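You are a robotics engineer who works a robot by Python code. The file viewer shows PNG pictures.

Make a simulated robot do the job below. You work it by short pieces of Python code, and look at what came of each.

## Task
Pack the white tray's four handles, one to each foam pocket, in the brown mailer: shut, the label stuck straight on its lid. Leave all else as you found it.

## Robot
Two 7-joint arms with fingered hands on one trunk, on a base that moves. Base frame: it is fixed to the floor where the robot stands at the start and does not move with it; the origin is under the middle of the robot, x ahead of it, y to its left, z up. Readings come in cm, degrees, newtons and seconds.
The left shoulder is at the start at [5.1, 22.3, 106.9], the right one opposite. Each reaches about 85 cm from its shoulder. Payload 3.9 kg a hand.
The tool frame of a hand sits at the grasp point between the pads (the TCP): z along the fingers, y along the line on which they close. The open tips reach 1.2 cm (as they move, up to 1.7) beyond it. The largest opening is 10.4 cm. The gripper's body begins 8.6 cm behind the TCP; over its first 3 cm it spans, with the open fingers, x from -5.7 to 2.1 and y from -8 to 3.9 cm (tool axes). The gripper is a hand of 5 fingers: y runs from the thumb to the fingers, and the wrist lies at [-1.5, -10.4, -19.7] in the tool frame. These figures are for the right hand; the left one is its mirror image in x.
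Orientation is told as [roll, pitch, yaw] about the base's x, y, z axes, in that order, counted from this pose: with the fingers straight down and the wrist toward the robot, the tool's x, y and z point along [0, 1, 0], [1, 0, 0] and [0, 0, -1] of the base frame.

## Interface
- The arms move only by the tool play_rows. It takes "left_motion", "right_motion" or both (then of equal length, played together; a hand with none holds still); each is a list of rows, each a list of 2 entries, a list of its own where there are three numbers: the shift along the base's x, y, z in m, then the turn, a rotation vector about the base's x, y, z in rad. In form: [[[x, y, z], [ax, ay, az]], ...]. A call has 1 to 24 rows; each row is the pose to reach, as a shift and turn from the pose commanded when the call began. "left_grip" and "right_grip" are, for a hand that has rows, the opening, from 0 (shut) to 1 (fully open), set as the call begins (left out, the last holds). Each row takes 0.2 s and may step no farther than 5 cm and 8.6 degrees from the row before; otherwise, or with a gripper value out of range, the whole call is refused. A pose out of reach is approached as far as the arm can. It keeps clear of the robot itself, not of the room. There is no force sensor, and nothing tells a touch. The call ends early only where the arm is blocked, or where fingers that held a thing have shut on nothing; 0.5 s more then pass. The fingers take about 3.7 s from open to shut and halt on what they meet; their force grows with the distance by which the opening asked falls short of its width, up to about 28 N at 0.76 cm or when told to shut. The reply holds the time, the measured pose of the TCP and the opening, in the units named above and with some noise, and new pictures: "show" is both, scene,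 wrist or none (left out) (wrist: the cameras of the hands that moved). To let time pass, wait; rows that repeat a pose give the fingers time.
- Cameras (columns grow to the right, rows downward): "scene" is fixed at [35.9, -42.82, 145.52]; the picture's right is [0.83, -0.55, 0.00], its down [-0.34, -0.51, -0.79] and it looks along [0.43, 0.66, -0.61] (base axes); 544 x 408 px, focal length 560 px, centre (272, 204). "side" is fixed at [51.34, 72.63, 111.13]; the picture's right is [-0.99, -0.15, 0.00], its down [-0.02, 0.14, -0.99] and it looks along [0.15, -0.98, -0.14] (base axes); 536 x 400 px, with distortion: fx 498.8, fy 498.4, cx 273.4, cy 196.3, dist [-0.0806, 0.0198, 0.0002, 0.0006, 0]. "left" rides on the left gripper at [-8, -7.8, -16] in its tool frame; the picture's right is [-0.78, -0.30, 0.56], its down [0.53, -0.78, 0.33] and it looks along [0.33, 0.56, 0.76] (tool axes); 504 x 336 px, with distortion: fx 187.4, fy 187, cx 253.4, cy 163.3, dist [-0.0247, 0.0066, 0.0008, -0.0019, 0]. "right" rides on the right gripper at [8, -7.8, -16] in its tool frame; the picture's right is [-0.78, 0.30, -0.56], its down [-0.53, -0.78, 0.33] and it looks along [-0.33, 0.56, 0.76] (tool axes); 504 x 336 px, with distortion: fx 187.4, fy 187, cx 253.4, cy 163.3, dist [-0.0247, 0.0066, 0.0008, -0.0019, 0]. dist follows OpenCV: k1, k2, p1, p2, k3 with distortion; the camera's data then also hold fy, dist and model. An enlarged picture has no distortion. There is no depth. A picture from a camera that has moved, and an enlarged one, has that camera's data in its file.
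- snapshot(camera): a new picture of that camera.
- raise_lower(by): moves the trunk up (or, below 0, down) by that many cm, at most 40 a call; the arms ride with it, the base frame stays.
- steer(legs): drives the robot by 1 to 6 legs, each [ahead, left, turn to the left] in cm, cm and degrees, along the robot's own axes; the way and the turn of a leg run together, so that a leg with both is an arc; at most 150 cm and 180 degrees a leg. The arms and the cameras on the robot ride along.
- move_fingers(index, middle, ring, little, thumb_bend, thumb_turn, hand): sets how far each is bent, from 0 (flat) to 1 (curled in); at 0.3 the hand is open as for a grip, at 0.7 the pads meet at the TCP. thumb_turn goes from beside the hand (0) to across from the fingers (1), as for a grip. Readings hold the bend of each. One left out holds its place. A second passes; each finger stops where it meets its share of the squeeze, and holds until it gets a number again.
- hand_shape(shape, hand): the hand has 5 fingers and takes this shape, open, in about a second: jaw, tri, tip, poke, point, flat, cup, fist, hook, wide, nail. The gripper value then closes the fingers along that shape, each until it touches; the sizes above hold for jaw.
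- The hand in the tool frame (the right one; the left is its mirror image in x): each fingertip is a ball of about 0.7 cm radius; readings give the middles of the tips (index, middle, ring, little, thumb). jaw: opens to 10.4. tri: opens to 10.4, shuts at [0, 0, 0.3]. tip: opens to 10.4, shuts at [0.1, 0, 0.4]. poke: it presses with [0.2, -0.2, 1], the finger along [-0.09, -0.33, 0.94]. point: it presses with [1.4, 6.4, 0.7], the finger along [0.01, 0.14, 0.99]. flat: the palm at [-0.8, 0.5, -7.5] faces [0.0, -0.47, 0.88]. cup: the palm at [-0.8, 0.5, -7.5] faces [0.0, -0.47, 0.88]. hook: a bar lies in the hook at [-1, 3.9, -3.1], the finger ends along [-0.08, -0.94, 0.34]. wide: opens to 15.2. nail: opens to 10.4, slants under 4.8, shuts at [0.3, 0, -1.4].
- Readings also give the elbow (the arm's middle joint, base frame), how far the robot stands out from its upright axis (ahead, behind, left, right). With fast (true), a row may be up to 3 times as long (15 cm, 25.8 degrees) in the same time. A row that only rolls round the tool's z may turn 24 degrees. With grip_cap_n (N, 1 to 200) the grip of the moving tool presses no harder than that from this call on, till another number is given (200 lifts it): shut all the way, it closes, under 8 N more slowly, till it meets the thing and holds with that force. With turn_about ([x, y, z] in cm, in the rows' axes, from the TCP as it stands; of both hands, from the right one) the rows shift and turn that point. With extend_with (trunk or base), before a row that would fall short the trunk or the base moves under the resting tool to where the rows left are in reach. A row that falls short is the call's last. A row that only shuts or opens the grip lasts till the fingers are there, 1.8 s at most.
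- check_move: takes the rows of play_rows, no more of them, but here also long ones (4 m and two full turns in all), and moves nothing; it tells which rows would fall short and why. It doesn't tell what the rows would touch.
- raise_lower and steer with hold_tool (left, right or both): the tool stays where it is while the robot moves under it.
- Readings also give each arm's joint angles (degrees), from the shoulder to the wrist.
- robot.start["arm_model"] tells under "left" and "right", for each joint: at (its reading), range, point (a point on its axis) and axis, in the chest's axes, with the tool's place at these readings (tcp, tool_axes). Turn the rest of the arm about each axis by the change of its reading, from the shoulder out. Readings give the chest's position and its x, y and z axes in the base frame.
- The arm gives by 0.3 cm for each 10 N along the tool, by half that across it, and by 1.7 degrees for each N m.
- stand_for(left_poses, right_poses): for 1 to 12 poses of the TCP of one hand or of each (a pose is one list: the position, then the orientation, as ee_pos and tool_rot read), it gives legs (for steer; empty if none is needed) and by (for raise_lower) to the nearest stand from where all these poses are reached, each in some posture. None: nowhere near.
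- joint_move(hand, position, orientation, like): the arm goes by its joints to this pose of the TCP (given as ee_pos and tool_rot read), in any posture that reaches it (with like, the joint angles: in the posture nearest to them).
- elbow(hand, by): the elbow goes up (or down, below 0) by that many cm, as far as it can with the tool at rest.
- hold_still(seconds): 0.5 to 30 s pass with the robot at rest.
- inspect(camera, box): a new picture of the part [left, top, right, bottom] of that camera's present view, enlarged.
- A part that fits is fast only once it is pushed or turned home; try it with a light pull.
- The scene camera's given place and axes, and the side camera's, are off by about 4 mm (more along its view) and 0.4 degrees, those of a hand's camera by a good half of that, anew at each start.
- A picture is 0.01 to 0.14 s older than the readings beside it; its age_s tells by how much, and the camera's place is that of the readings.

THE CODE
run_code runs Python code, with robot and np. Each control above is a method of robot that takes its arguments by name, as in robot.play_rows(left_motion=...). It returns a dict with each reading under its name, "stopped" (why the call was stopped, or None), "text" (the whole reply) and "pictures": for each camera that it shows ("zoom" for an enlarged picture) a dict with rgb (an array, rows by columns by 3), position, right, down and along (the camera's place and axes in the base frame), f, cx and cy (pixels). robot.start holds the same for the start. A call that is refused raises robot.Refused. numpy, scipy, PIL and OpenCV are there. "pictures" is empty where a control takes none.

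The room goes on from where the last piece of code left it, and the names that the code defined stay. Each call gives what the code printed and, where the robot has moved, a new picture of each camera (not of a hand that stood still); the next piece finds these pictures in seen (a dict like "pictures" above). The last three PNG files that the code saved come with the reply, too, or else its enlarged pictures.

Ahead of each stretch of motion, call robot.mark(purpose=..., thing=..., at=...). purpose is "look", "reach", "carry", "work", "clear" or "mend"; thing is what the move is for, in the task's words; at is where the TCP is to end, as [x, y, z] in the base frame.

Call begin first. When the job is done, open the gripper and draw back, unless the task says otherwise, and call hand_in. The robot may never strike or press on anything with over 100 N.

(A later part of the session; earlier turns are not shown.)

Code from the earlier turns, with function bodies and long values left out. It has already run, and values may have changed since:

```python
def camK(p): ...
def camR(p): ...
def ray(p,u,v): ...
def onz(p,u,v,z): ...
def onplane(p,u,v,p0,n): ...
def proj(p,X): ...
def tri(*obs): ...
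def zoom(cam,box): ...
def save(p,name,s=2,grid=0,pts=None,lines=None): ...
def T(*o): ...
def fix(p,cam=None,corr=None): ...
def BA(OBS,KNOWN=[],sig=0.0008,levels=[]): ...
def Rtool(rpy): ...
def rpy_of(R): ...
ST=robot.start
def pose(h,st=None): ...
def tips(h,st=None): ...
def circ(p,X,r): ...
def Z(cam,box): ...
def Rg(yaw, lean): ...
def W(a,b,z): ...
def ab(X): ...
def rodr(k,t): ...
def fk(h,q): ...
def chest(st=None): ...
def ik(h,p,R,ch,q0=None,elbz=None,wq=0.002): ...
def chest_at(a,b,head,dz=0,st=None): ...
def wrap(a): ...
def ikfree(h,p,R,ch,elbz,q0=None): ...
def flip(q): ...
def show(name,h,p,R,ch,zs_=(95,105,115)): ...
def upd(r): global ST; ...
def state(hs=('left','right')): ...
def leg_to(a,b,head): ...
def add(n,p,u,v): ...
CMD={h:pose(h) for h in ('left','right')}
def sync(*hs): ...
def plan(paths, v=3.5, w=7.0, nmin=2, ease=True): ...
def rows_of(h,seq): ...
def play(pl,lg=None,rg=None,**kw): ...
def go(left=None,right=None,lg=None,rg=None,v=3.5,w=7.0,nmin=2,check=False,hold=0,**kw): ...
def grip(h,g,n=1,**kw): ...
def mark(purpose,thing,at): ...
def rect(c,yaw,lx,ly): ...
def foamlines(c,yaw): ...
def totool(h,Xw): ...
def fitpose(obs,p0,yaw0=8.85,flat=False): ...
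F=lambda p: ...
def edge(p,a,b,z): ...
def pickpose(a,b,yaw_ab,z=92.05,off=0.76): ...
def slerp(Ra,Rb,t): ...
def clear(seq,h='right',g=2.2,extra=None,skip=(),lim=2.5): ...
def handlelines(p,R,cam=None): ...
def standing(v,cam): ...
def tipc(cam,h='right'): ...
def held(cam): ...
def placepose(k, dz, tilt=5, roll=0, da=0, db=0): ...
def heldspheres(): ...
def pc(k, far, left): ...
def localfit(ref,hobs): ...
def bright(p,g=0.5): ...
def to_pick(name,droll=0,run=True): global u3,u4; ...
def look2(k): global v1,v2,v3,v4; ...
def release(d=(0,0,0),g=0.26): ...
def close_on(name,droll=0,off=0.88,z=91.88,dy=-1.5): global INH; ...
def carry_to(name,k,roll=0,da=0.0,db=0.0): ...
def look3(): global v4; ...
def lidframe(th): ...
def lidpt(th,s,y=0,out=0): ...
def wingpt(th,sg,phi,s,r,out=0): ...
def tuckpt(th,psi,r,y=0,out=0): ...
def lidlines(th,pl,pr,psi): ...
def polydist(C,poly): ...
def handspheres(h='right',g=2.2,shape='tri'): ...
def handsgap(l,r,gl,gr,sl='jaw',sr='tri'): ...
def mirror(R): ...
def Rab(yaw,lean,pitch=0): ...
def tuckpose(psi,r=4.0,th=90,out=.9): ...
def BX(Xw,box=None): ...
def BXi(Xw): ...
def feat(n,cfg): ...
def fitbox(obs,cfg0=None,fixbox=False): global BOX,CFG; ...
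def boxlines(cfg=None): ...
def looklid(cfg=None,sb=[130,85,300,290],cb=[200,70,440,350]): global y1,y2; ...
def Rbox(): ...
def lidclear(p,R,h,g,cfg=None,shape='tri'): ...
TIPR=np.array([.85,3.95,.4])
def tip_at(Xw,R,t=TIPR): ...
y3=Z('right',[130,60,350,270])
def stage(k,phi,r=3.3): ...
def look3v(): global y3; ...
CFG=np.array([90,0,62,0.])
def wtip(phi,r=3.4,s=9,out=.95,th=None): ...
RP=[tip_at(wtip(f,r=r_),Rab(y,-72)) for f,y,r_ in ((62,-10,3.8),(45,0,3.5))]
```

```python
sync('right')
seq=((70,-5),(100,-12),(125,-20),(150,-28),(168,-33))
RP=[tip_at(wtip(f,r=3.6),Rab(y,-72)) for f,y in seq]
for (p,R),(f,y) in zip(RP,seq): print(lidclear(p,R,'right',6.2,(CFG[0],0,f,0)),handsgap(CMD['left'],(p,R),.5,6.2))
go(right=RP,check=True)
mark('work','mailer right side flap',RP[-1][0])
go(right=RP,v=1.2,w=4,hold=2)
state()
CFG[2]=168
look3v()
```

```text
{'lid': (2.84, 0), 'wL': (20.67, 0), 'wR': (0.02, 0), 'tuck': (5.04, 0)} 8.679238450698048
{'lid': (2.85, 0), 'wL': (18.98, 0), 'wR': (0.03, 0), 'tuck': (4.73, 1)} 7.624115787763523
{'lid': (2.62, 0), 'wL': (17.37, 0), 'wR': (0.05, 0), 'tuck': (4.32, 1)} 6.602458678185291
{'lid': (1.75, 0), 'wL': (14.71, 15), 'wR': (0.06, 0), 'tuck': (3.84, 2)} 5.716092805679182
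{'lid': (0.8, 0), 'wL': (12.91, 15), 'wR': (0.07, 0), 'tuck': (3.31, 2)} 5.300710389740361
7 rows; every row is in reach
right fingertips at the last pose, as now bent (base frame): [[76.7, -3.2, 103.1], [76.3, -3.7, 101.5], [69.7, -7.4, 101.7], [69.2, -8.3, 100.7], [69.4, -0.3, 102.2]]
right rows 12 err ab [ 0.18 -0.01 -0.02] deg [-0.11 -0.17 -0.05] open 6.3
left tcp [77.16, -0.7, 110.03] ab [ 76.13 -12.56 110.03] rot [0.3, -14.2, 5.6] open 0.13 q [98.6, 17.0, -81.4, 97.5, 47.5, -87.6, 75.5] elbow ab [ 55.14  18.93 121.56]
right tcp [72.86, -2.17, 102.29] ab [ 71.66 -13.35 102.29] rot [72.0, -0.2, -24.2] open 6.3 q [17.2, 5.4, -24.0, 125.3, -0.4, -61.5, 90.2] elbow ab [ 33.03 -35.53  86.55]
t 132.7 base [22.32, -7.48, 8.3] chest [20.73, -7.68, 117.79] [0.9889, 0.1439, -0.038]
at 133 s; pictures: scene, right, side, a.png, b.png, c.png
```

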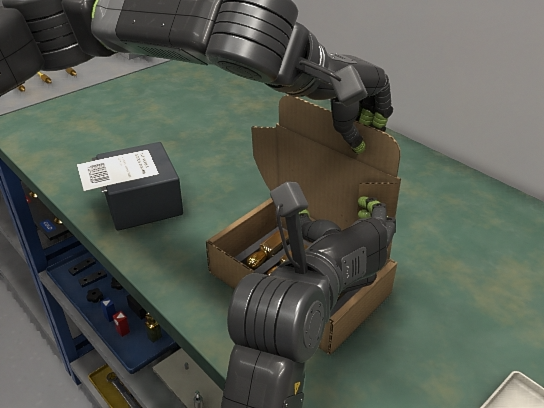

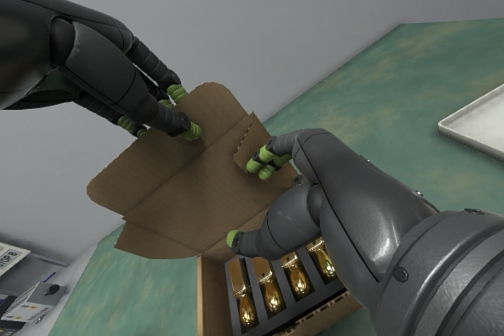

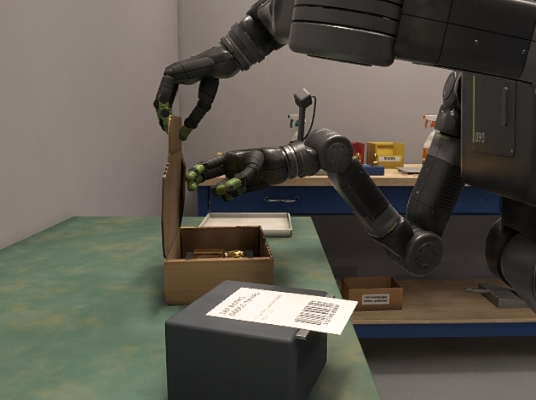

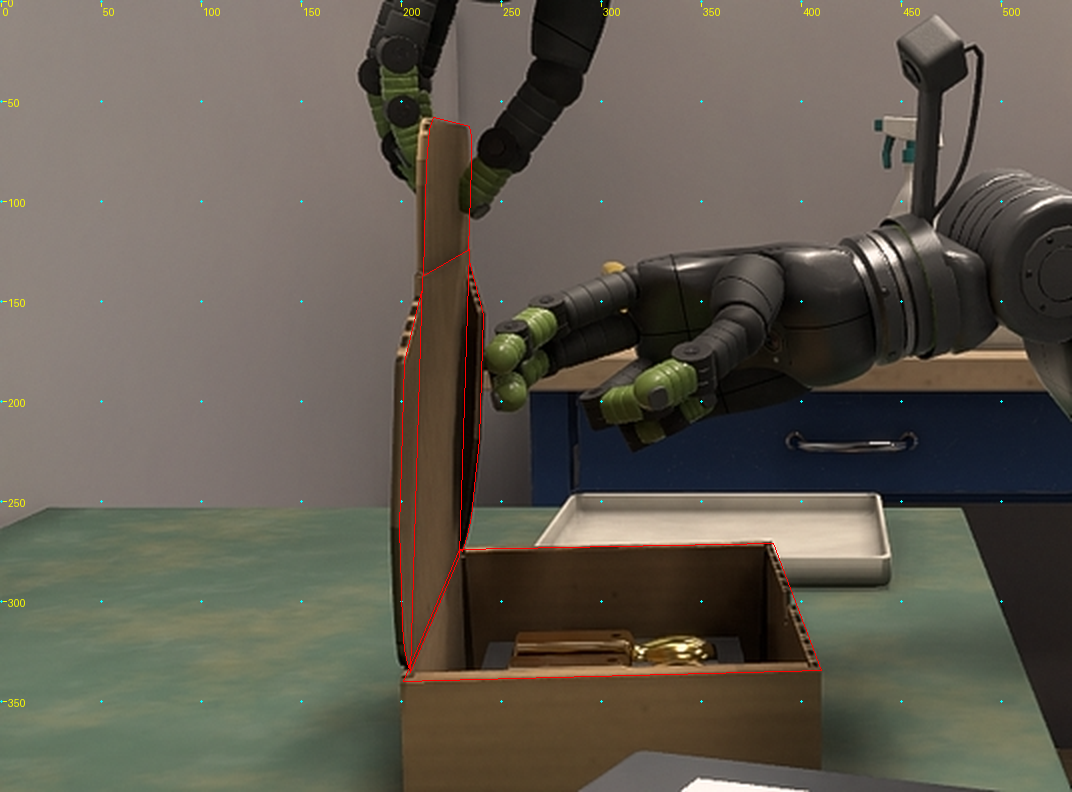

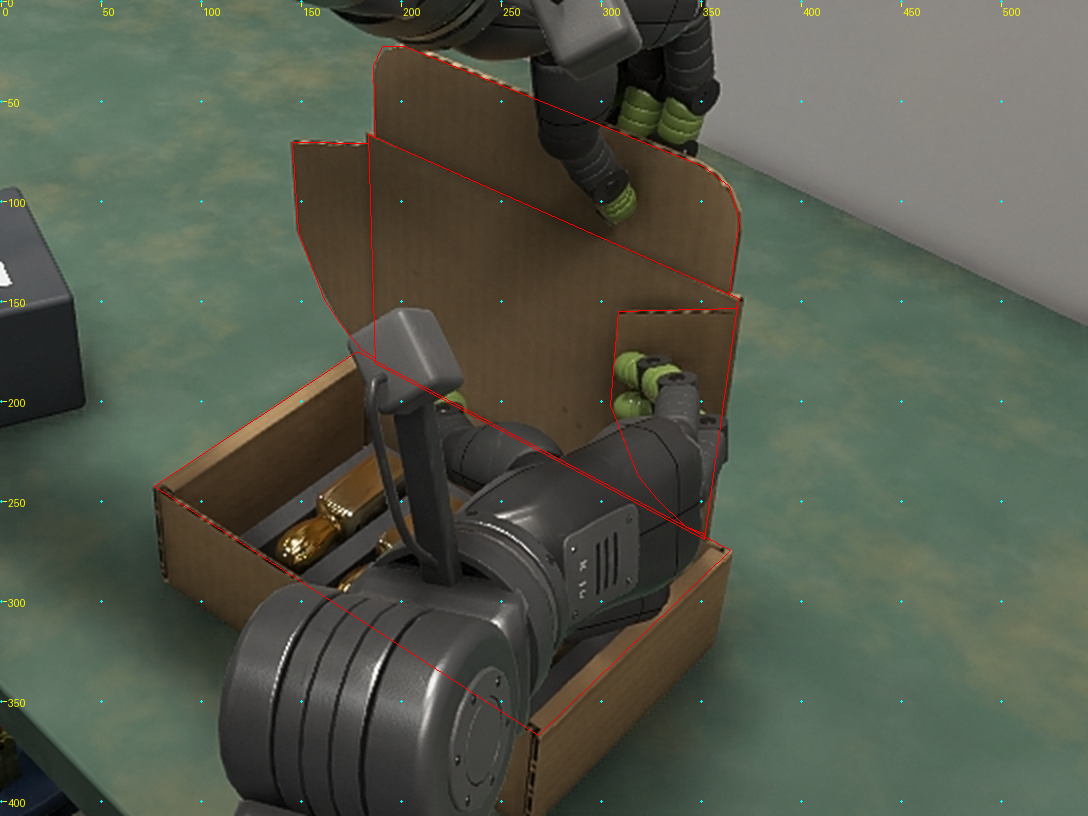

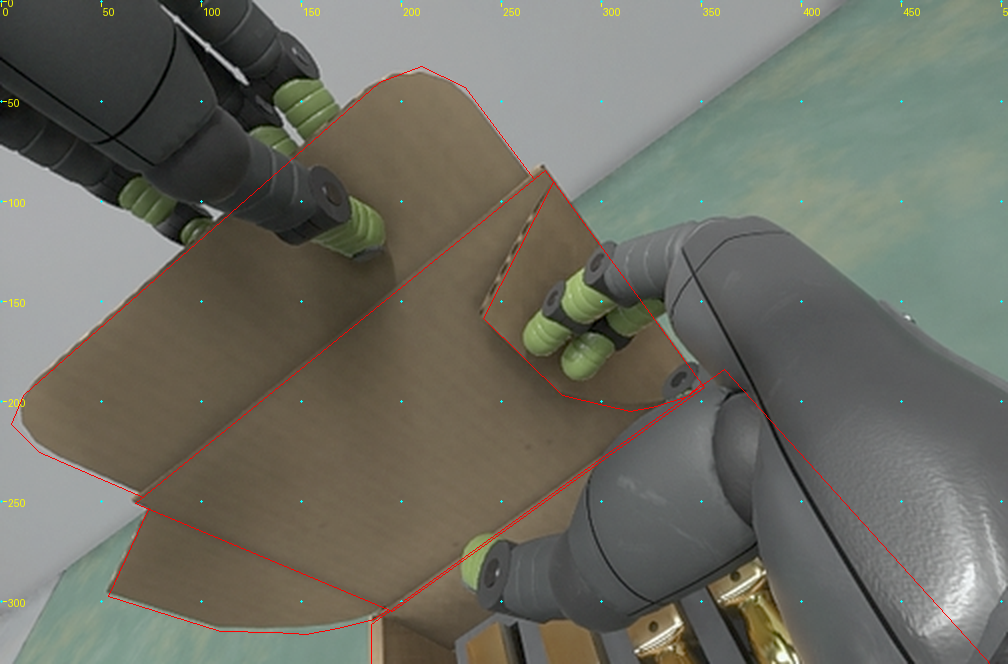

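```python
sync()
TIPL=TIPR*[-1,1,1]
def wtipL(phi,r=3.4,s=9.5,out=.95): return BX(wingpt(CFG[0],1,phi,s,r,out))
def RL(y,lean=-72,pitch=0): return Rbox()@mirror(Rab(y,lean,pitch))
def RR(y,lean=-72,pitch=0): return Rbox()@Rab(y,lean,pitch)
CFG=np.array([87,0,84,-3.])
l0_,Rl0=CMD['left']
LP=[(l0_+[0,0,0],Rl0),(l0_+W(0,.3,.5),Rl0),(BX(tuckpt(87,-3,3.3,1)),RL(0,-3,12)),(BX(tuckpt(87,-3,2.8,10)),RL(0,-22,8)),(BX(tuckpt(87,-3,-.5,14.5,-1)),RL(0,-52,3)),tip_at(wtipL(0,3.3,out=1.7),RL(0),TIPL)]
RP=[tip_at(wtip(130,r=3.8),Rab(-28,-70)),tip_at(wtip(90,r=4.2),Rab(-22,-66)),(W(70.5,-22,105.5),RR(-14,-48,4)),(W(74.5,-20.5,110.5),RR(-5,-24,9)),(BX(tuckpt(87,-3,3.0,-3)),RR(0,-5,13)),(BX(tuckpt(87,-3,2.5,5)),RR(0,0,14))]
pl=go(left=LP,right=RP,check=True,v=2.5,w=6)
for i,(l,r_) in enumerate(zip(pl['left'],pl['right'])):
    gl=min(6.2,.56*(i+1))
    print(i,lidclear(*l,'left',gl,shape='jaw'),lidclear(*r_,'right',6.2),round(handsgap(l,r_,gl,6.2),1))
```

```text
21 rows; every row is in reach
left fingertips at the last pose, as now bent (base frame): [[72.0, 15.7, 103.6], [71.5, 15.7, 101.8], [71.2, 16.8, 100.6], [71.2, 18.4, 99.4], [70.6, 15.4, 103.1]]
right fingertips at the last pose, as now bent (base frame): [[78.5, 9.9, 110.6], [78.9, 8.2, 110.6], [73.8, 5.1, 115.2], [73.8, 3.9, 115.8], [71.5, 7.1, 108.8]]
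0 {'lid': (1.4, 15), 'wL': (9.96, 25), 'wR': (4.56, 0), 'tuck': (-0.26, 0)} {'lid': (1.73, 0), 'wL': (14.22, 15), 'wR': (-1.04, 3), 'tuck': (3.87, 1)} 5.7
1 {'lid': (1.55, 15), 'wL': (10.07, 25), 'wR': (4.65, 0), 'tuck': (0.01, 0)} {'lid': (2.82, 0), 'wL': (16.86, 15), 'wR': (-0.8, 1), 'tuck': (4.53, 1)} 6.8
2 {'lid': (1.98, 15), 'wL': (10.15, 25), 'wR': (5.15, 0), 'tuck': (0.31, 0)} {'lid': (3.4, 0), 'wL': (19.35, 15), 'wR': (-0.49, 0), 'tuck': (5.29, 1)} 7.7
3 {'lid': (2.17, 15), 'wL': (9.67, 25), 'wR': (5.88, 0), 'tuck': (0.65, 0)} {'lid': (3.75, 0), 'wL': (20.62, 0), 'wR': (0.49, 0), 'tuck': (5.38, 0)} 8.0
4 {'lid': (2.35, 15), 'wL': (8.73, 25), 'wR': (7.08, 0), 'tuck': (1.07, 0)} {'lid': (3.86, 0), 'wL': (21.32, 0), 'wR': (1.29, 0), 'tuck': (5.02, 0)} 8.2
5 {'lid': (2.53, 15), 'wL': (7.62, 25), 'wR': (8.57, 0), 'tuck': (1.41, 25)} {'lid': (3.79, 0), 'wL': (21.75, 0), 'wR': (1.86, 0), 'tuck': (4.51, 0)} 8.4
6 {'lid': (2.7, 15), 'wL': (6.59, 25), 'wR': (10.19, 0), 'tuck': (1.69, 25)} {'lid': (3.44, 0), 'wL': (21.82, 0), 'wR': (2.15, 0), 'tuck': (3.89, 0)} 8.6
7 {'lid': (2.85, 15), 'wL': (5.45, 22), 'wR': (12.07, 0), 'tuck': (2.03, 15)} {'lid': (2.77, 0), 'wL': (21.59, 0), 'wR': (2.37, 0), 'tuck': (3.14, 0)} 9.4
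8 {'lid': (2.99, 15), 'wL': (4.53, 22), 'wR': (14.16, 0), 'tuck': (2.27, 15)} {'lid': (2.43, 0), 'wL': (21.31, 0), 'wR': (2.68, 0), 'tuck': (2.48, 0)} 10.8
9 {'lid': (3.15, 15), 'wL': (3.94, 15), 'wR': (16.26, 0), 'tuck': (2.54, 15)} {'lid': (2.78, 0), 'wL': (21.01, 0), 'wR': (3.17, 0), 'tuck': (1.95, 0)} 12.5
10 {'lid': (3.39, 15), 'wL': (3.67, 15), 'wR': (18.14, 0), 'tuck': (2.9, 15)} {'lid': (3.22, 0), 'wL': (20.51, 0), 'wR': (3.66, 0), 'tuck': (1.54, 0)} 14.1
11 {'lid': (3.64, 15), 'wL': (3.88, 15), 'wR': (19.42, 0), 'tuck': (2.93, 0)} {'lid': (3.08, 0), 'wL': (19.53, 0), 'wR': (3.53, 0), 'tuck': (1.0, 0)} 15.0
12 {'lid': (3.81, 0), 'wL': (3.92, 6), 'wR': (20.48, 0), 'tuck': (3.22, 0)} {'lid': (2.93, 6), 'wL': (18.09, 0), 'wR': (3.34, 6), 'tuck': (1.1, 0)} 15.3
13 {'lid': (3.85, 0), 'wL': (3.53, 6), 'wR': (21.37, 0), 'tuck': (3.68, 0)} {'lid': (3.24, 6), 'wL': (16.42, 0), 'wR': (3.71, 6), 'tuck': (1.62, 0)} 15.3
14 {'lid': (3.98, 0), 'wL': (3.04, 6), 'wR': (22.05, 0), 'tuck': (4.11, 0)} {'lid': (3.67, 6), 'wL': (14.67, 0), 'wR': (4.76, 6), 'tuck': (0.95, 22)} 15.0
15 {'lid': (4.07, 0), 'wL': (2.48, 6), 'wR': (22.47, 0), 'tuck': (4.38, 0)} {'lid': (3.53, 15), 'wL': (12.94, 0), 'wR': (6.09, 15), 'tuck': (0.87, 22)} 14.6
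16 {'lid': (4.0, 0), 'wL': (1.9, 6), 'wR': (22.57, 0), 'tuck': (4.37, 0)} {'lid': (3.09, 15), 'wL': (11.3, 0), 'wR': (7.49, 22), 'tuck': (0.78, 24)} 13.8
17 {'lid': (3.79, 0), 'wL': (1.5, 6), 'wR': (22.5, 0), 'tuck': (4.36, 0)} {'lid': (2.92, 15), 'wL': (9.43, 15), 'wR': (8.58, 23), 'tuck': (0.73, 24)} 12.1
18 {'lid': (3.41, 0), 'wL': (1.11, 6), 'wR': (22.22, 0), 'tuck': (4.46, 0)} {'lid': (2.93, 15), 'wL': (7.32, 15), 'wR': (9.99, 23), 'tuck': (0.69, 24)} 10.2
19 {'lid': (3.02, 0), 'wL': (0.84, 6), 'wR': (21.9, 0), 'tuck': (4.62, 0)} {'lid': (3.0, 15), 'wL': (5.93, 15), 'wR': (11.15, 23), 'tuck': (0.67, 24)} 9.0
20 {'lid': (2.78, 0), 'wL': (0.7, 6), 'wR': (21.69, 0), 'tuck': (4.73, 0)} {'lid': (3.04, 15), 'wL': (5.3, 15), 'wR': (11.76, 23), 'tuck': (0.67, 24)} 8.5
at 133 s; pictures: scene, side
```

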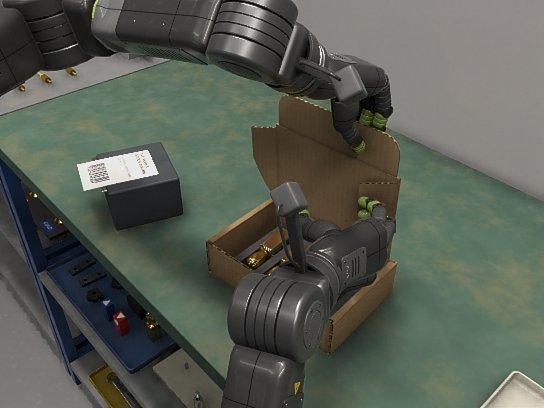

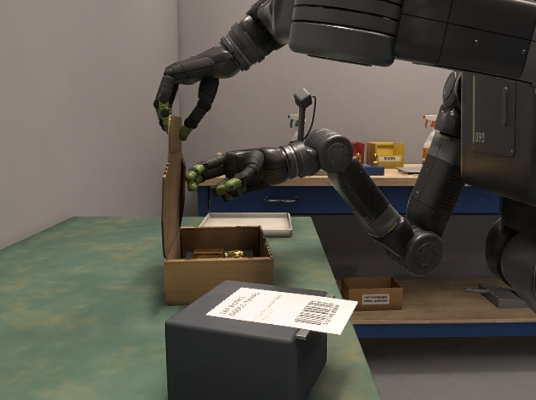

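```python
RP[-2]=(BX(tuckpt(87,-3,3.3,-3)),RR(0,-5,13)); RP[-1]=(BX(tuckpt(87,-3,2.9,5)),RR(0,0,14))
mark('reach','mailer left side flap',LP[-1][0])
go(left=LP[:3],right=RP[:3],v=2.5,w=6,lg=0.6)
state()
look3v()
```

```text
left rows 8 err ab [-0.17 -0.06  0.13] deg [-0.03  0.3  -0.04] open 6.27
right rows 8 err ab [-0.09  0.13 -0.07] deg [ 0.23 -0.05 -0.09] open 6.22
left tcp [75.97, 4.13, 110.91] ab [ 75.7   -7.61 110.91] rot [-3.0, -11.7, 14.7] open 6.27 q [98.0, 23.1, -78.5, 101.1, 49.8, -92.7, 79.7] elbow ab [ 54.32  21.88 121.52]
right tcp [72.94, -10.78, 105.43] ab [ 70.41 -21.87 105.43] rot [49.2, -3.9, 0.6] open 6.22 q [38.9, 37.1, -22.1, 121.7, 50.3, -70.5, 69.9] elbow ab [ 39.97 -52.32  97.4 ]
t 135.5 base [22.32, -7.48, 8.3] chest [20.63, -7.79, 117.89] [0.9889, 0.1439, -0.0378]
at 136 s; pictures: scene, right, left, side, a.png, b.png, c.png
```

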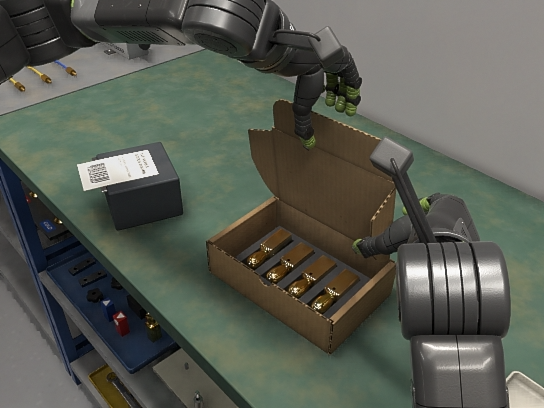

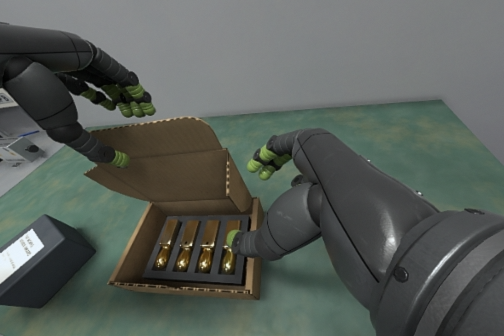

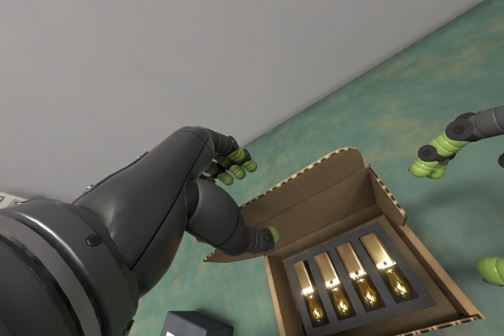

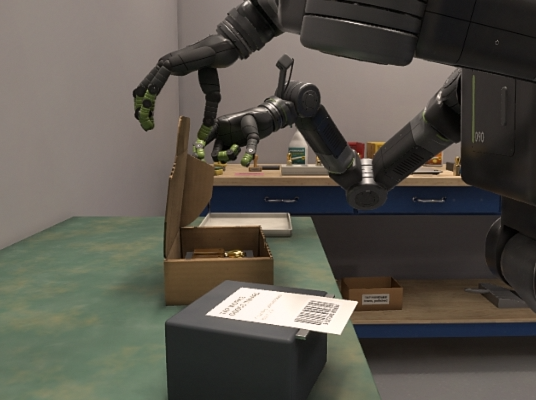

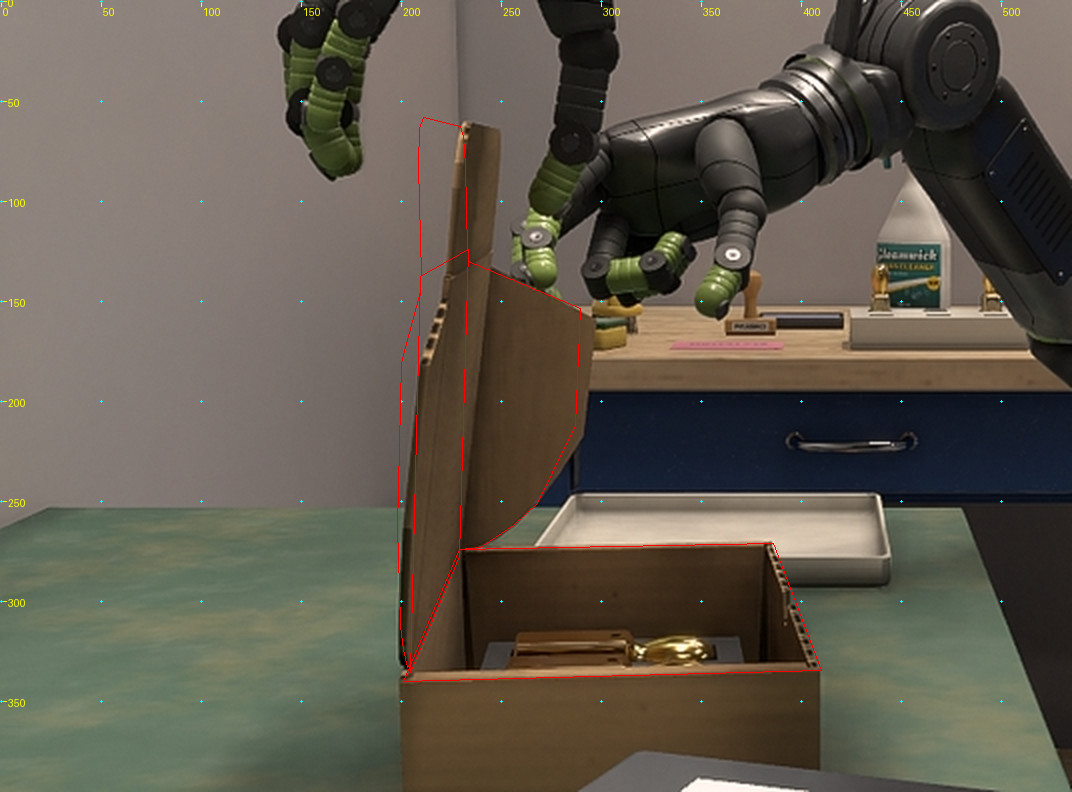

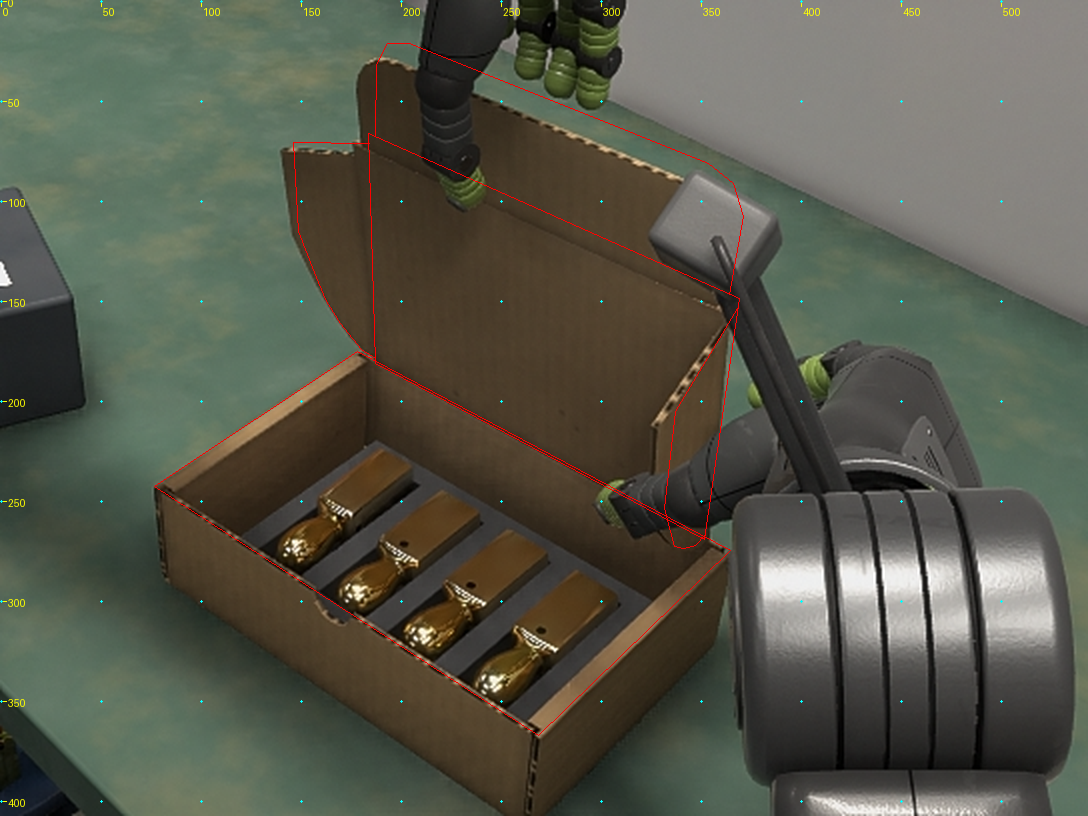

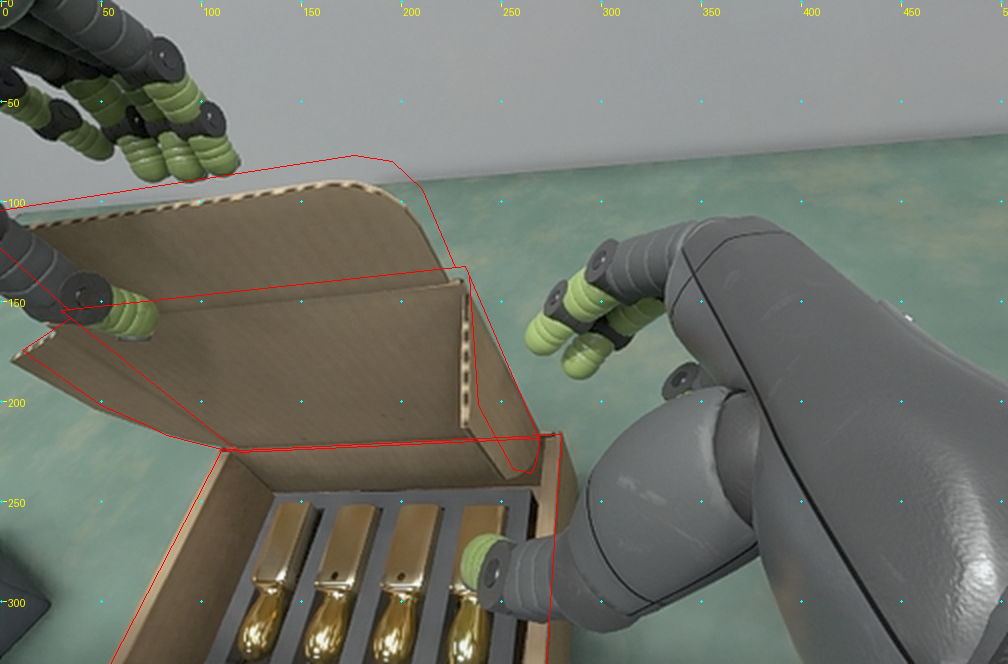

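```python
fitbox([('FLt',y2,153,488),('BLt',y2,358,351),('BRt',y2,733,553),('FRt',y2,538,735),('lidL',y2,354,141),('wLtip',y2,281,151),('wRtip',y2,655,425),('FLt',y1,820,669),('BLt',y1,401,682),('lidL',y1,449,272),('wRtip',y1,594,318),('wLtip',y1,424,366),('wRtip',y3,466,428),('lidR',y3,464,281)])
TH0=85.0
LP=[(BX(tuckpt(TH0,0,2.8,10)),RL(0,-22,8)),(BX(tuckpt(TH0,0,-.5,14.5,-1)),RL(0,-52,3)),tip_at(BX(wingpt(TH0,1,0,9.5,3.2,1.6)),RL(0),TIPL)]
RP=[(W(74,-20.5,110.5),RR(-5,-24,9)),(BX(tuckpt(84,0,3.3,-3)),RR(0,-5,13)),(BX(tuckpt(TH0,0,2.9,5)),RR(0,0,14))]
pl=go(left=LP,right=RP,check=True,v=2.5,w=6)
m=[(min(lidclear(*l,'left',6.2,shape='jaw').values())[0],min(lidclear(*r_,'right',6.2).values())[0],handsgap(l,r_,6.2,6.2)) for l,r_ in zip(pl['left'],pl['right'])]
print(np.min(m,axis=0)); assert np.min(m)>0.4
play(pl)
grip('right',0.0,grip_cap_n=24)
state(); print(ST['right_fingertips'])
CFG[0]=TH0
def look3l():
    global y3
    looklid(sb=[110,85,290,290],cb=[170,60,440,350])
    y3=Z('left',[150,60,370,270]); save(bright(y3,.7),'c.png',2,50,lines=boxlines())
look3l()
```

```text
box [ 0.57 -0.56  5.89] cfg [83.21  0.61 89.29 -3.  ] res [0.11 0.02 0.15 0.06 0.06 0.1  0.06 0.06 0.07 0.17 0.11 0.11 0.03 0.05]
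15 rows; every row is in reach
left fingertips at the last pose, as now bent (base frame): [[74.3, 15.9, 103.6], [74.2, 16.4, 102.0], [74.0, 17.3, 100.6], [73.8, 19.0, 99.4], [66.8, 14.3, 103.1]]
right fingertips at the last pose, as now bent (base frame): [[77.8, 9.7, 110.9], [78.3, 8.0, 110.9], [73.1, 4.9, 115.6], [73.1, 3.7, 116.2], [70.8, 6.9, 109.1]]
[0.73 0.86 8.61]
left rows 15 err ab [-0.   -0.16  0.12] deg [-0.02  0.2  -0.34] open 6.27
right rows 15 err ab [ 0.1  -0.05 -0.1 ] deg [-0.02  0.2   0.26] open 6.22
right rows 1 err ab [-0.12 -0.11 -0.06] deg [-0.22  0.28 -0.09] open 0.02
left tcp [70.56, 15.63, 103.1] ab [ 72.12   4.59 103.1 ] rot [-72.0, 0.3, 14.4] open 6.27 q [54.9, 67.1, -62.8, 110.7, 95.9, -13.2, 56.8] elbow ab [ 35.52  40.63 109.77]
right tcp [74.33, 7.77, 110.28] ab [ 74.64  -3.76 110.28] rot [-0.2, -13.7, 14.7] open 0.02 q [83.7, 3.8, -63.2, 92.9, 31.8, -98.5, 62.6] elbow ab [ 55.45 -33.73 113.89]
t 143.4 base [22.32, -7.48, 8.3] chest [20.75, -7.51, 117.87] [0.9889, 0.1438, -0.0385]
[[0.25, 0.28, 0.34], [-0.96, 0.3, 0.43], [-2.55, -0.64, -6.55], [-3.74, -0.62, -6.97], [-0.09, -0.89, 0.26]]
at 143 s; pictures: scene, right, left, side, a.png, b.png, c.png
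```

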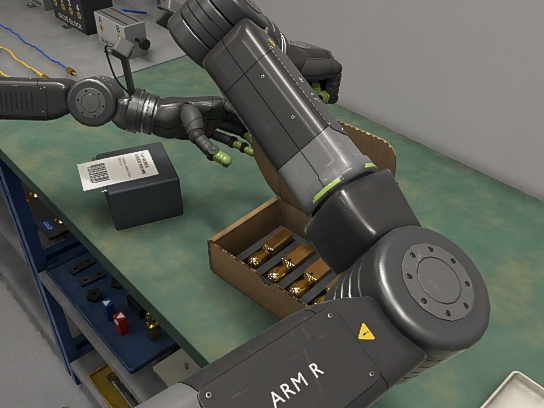

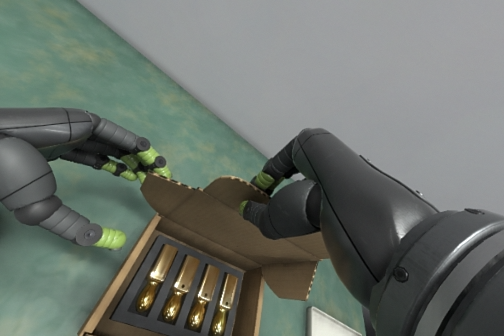

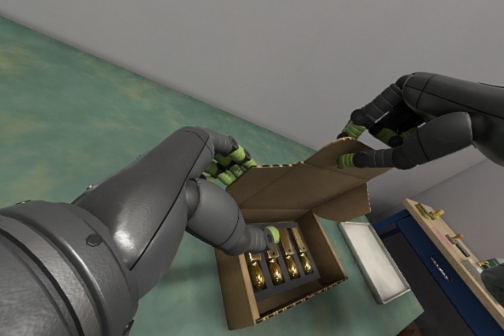

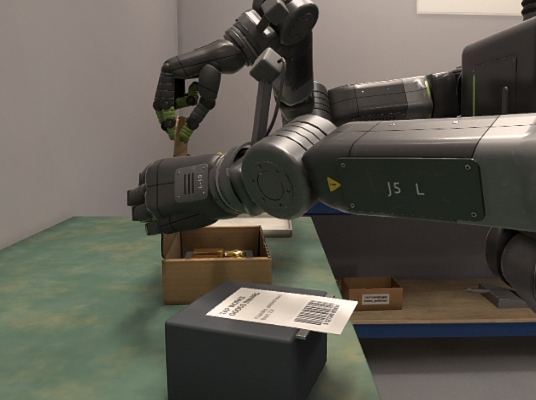

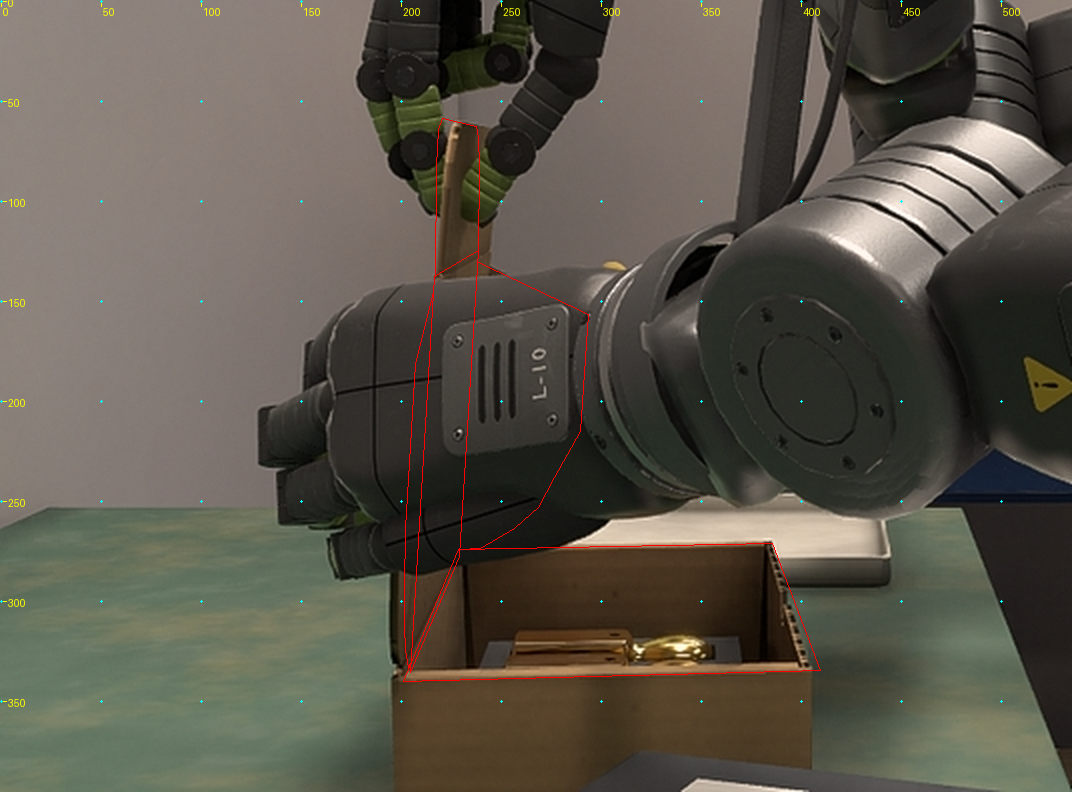

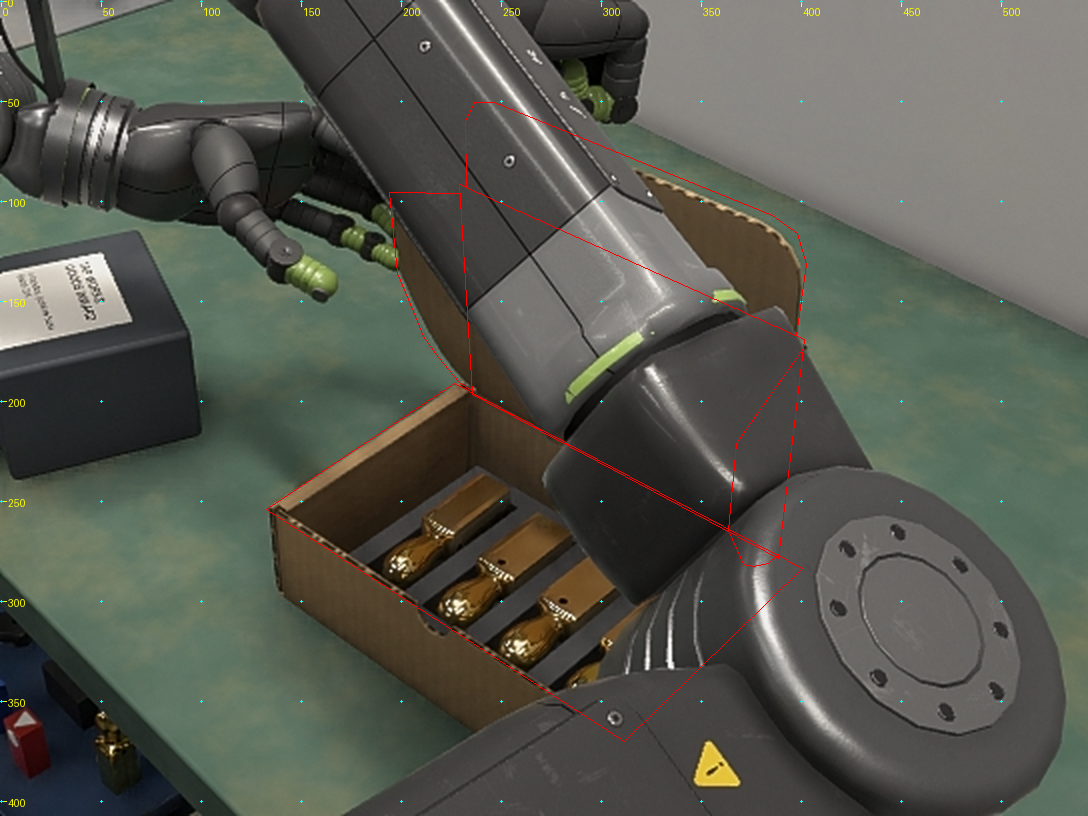

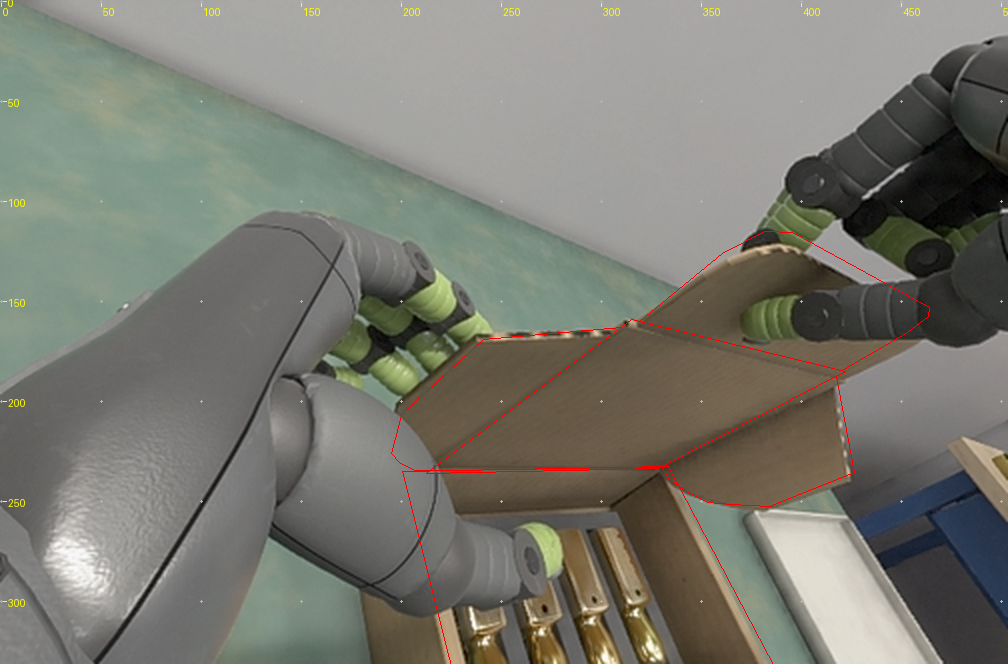

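```python
BOX=np.array([.8,-.6,5.7]); CFG=np.array([83.5,0,89,5.])
seq=((5,0),(25,0),(48,-3),(70,-8),(100,-15),(125,-23),(150,-31),(168,-36))
LP=[tip_at(wtipL(f,r=3.2 if f<80 else 3.6,s=9.5),RL(y),TIPL) for f,y in seq]
for l,(f,y) in zip(LP,seq): print(lidclear(*l,'left',6.2,(CFG[0],f,89,5),'jaw'),round(handsgap(l,CMD['right'],6.2,.5),1),clear([l],'left',6.2))
go(left=LP,check=True,v=1,w=4)
mark('work','mailer left side flap',LP[-1][0])
go(left=LP[:4],v=1,w=4)
state()
CFG[1]=70
look3l()
```

```text
{'lid': (2.42, 0), 'wL': (-0.12, 22), 'wR': (21.61, 0), 'tuck': (4.49, 0)} 8.0 {}
{'lid': (2.43, 0), 'wL': (0.0, 0), 'wR': (21.64, 0), 'tuck': (4.5, 0)} 8.2 {}
{'lid': (2.45, 0), 'wL': (0.01, 0), 'wR': (21.2, 0), 'tuck': (4.48, 0)} 8.1 {}
{'lid': (2.46, 0), 'wL': (0.02, 0), 'wR': (20.36, 0), 'tuck': (4.42, 0)} 7.7 {}
{'lid': (2.85, 0), 'wL': (0.04, 0), 'wR': (18.19, 15), 'tuck': (4.34, 1)} 7.0 {}
{'lid': (2.55, 1), 'wL': (0.05, 0), 'wR': (15.52, 15), 'tuck': (3.9, 1)} 6.1 {}
{'lid': (1.75, 0), 'wL': (0.06, 0), 'wR': (12.84, 15), 'tuck': (3.35, 2)} 5.3 {}
{'lid': (0.8, 0), 'wL': (0.07, 0), 'wR': (11.22, 15), 'tuck': (2.78, 2)} 4.8 {}
15 rows; every row is in reach
left fingertips at the last pose, as now bent (base frame): [[72.9, 8.6, 103.2], [72.5, 8.9, 101.6], [71.8, 9.5, 100.2], [70.7, 10.8, 99.1], [67.7, 2.9, 102.7]]
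left rows 7 err ab [0.1  0.08 0.09] deg [-0.14  0.17  0.15] open 6.19
left tcp [66.97, 12.87, 102.64] ab [ 68.15   2.41 102.64] rot [-72.1, 0.2, 22.7] open 6.19 q [32.8, 64.7, -42.6, 125.6, 34.8, -23.2, 112.5] elbow ab [ 32.92  40.23 105.53]
right tcp [74.37, 7.64, 110.39] ab [ 74.66  -3.89 110.39] rot [-0.2, -13.7, 14.6] open 0.02 q [83.7, 3.9, -63.1, 92.9, 31.9, -98.6, 62.5] elbow ab [ 55.72 -34.18 113.85]
t 145.3 base [22.32, -7.48, 8.3] chest [20.61, -7.58, 117.85] [0.9889, 0.1437, -0.0378]
at 145 s; pictures: scene, left, side, a.png, b.png, c.png
```

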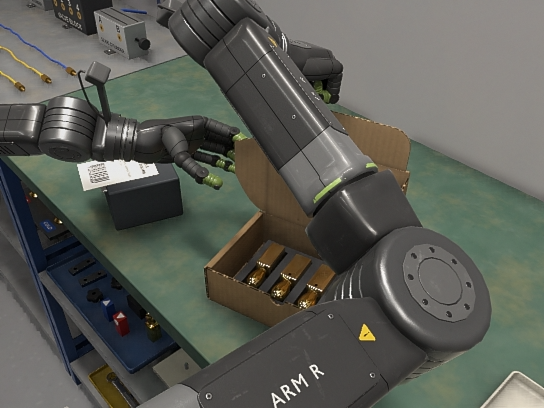

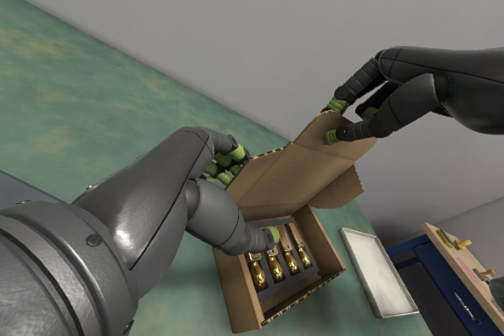

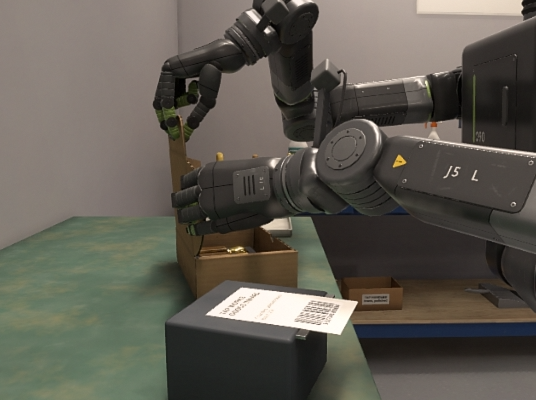

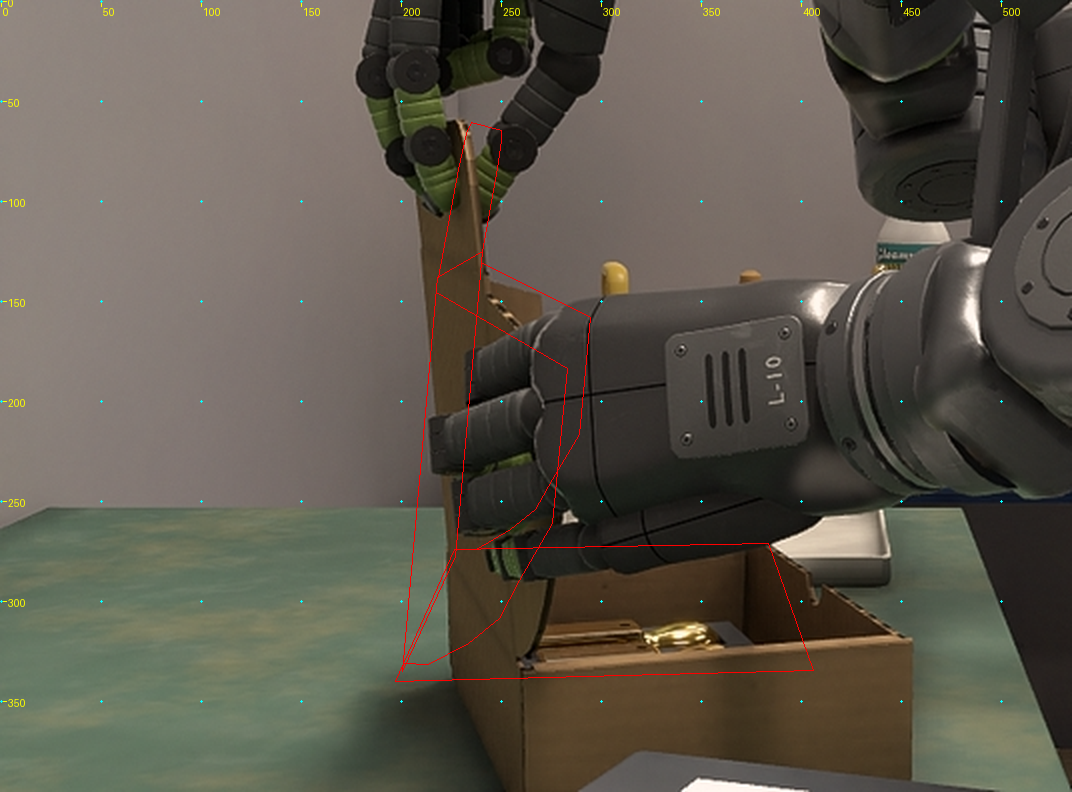

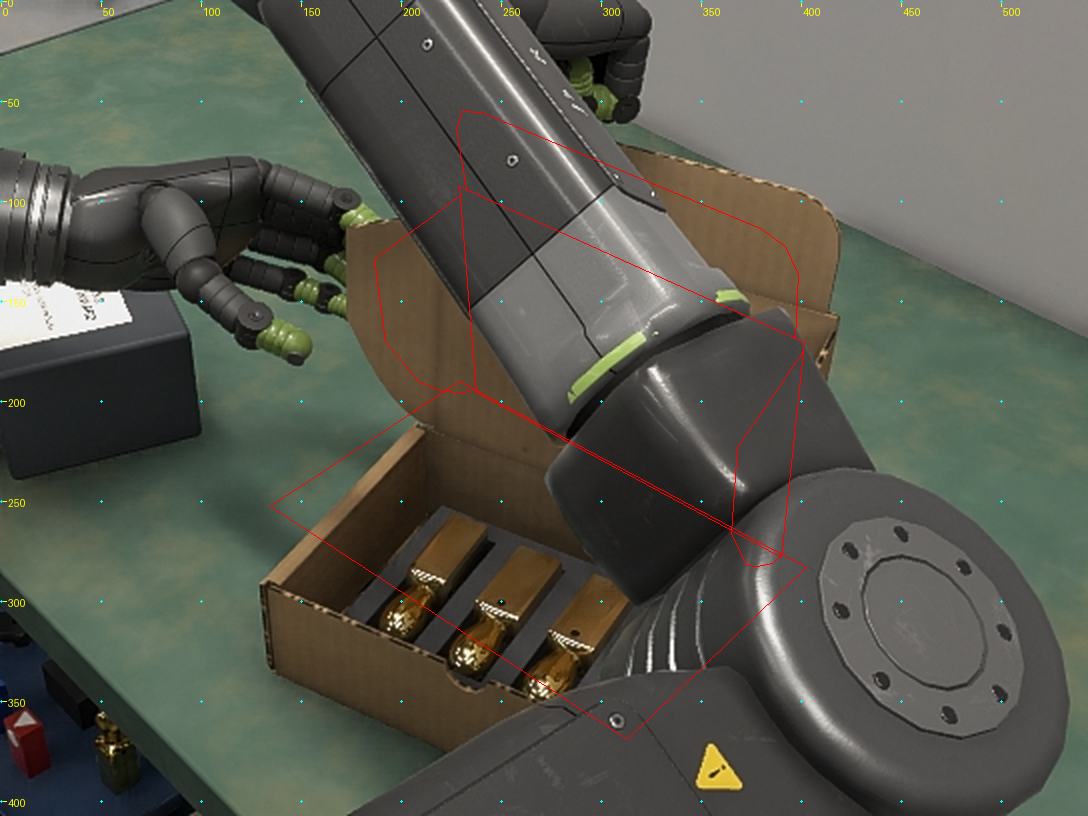

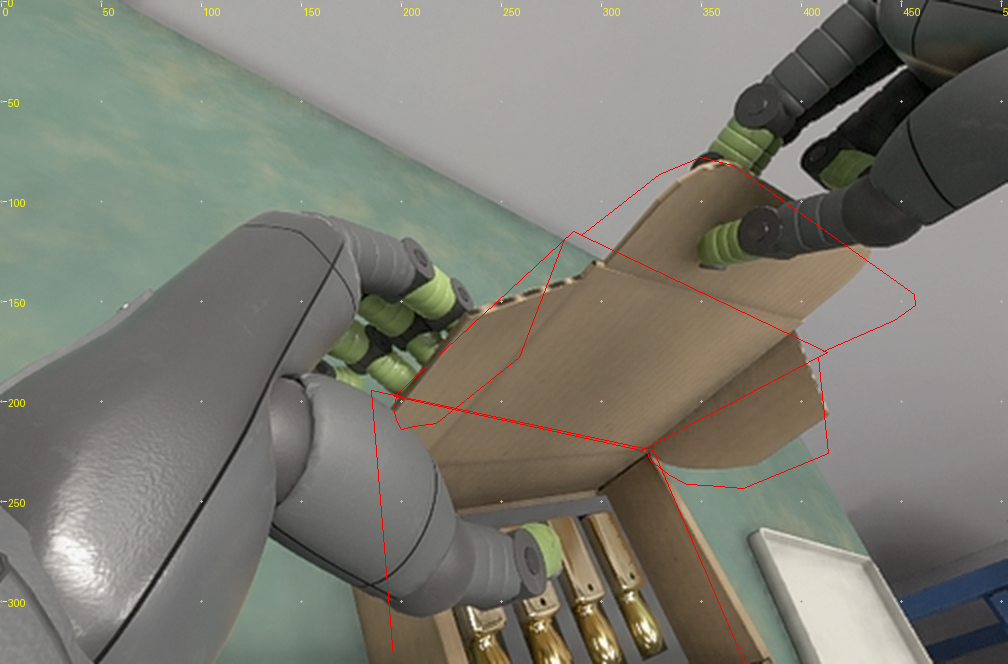

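```python
fitbox([('FLt',y2,259,583),('FLb',y2,270,671),('BLt',y2,415,425),('lidR',y2,838,317),('wLtip',y2,345,227),('FLt',y1,913,640),('BLt',y1,523,672),('lidL',y1,486,270),('wRtip',y1,541,294),('wRtip',y3,828,412),('lidL',y3,597,262),('wLtip',y3,469,313),('lidR',y3,806,321)])
print(ST['right_fingertips'],BXi(tips('left')))
y4=Z('right',[60,100,340,336]); save(bright(y4,.7),'a.png',2,50,lines=boxlines())
save(bright(y3,.7),'c.png',2,50,lines=boxlines())
```

```text
box [-0.86 -2.62 17.72] cfg [94.01 11.97 92.    5.  ] res [0.05 0.08 0.13 0.06 0.17 0.07 0.13 0.13 0.1  0.07 0.03 0.05 0.14]
[[0.93, 0.16, 0.31], [-0.93, 0.38, 0.53], [-2.58, -0.46, -6.59], [-3.76, -0.49, -7.01], [-0.25, -0.81, 0.22]] [[ 76.98   3.71 103.02]
 [ 76.92   4.21 101.41]
 [ 77.14   5.09  99.9 ]
 [ 77.4    6.75  99.01]
 [ 69.33   4.46 102.53]]
at 145 s; pictures: a.png, c.png
```

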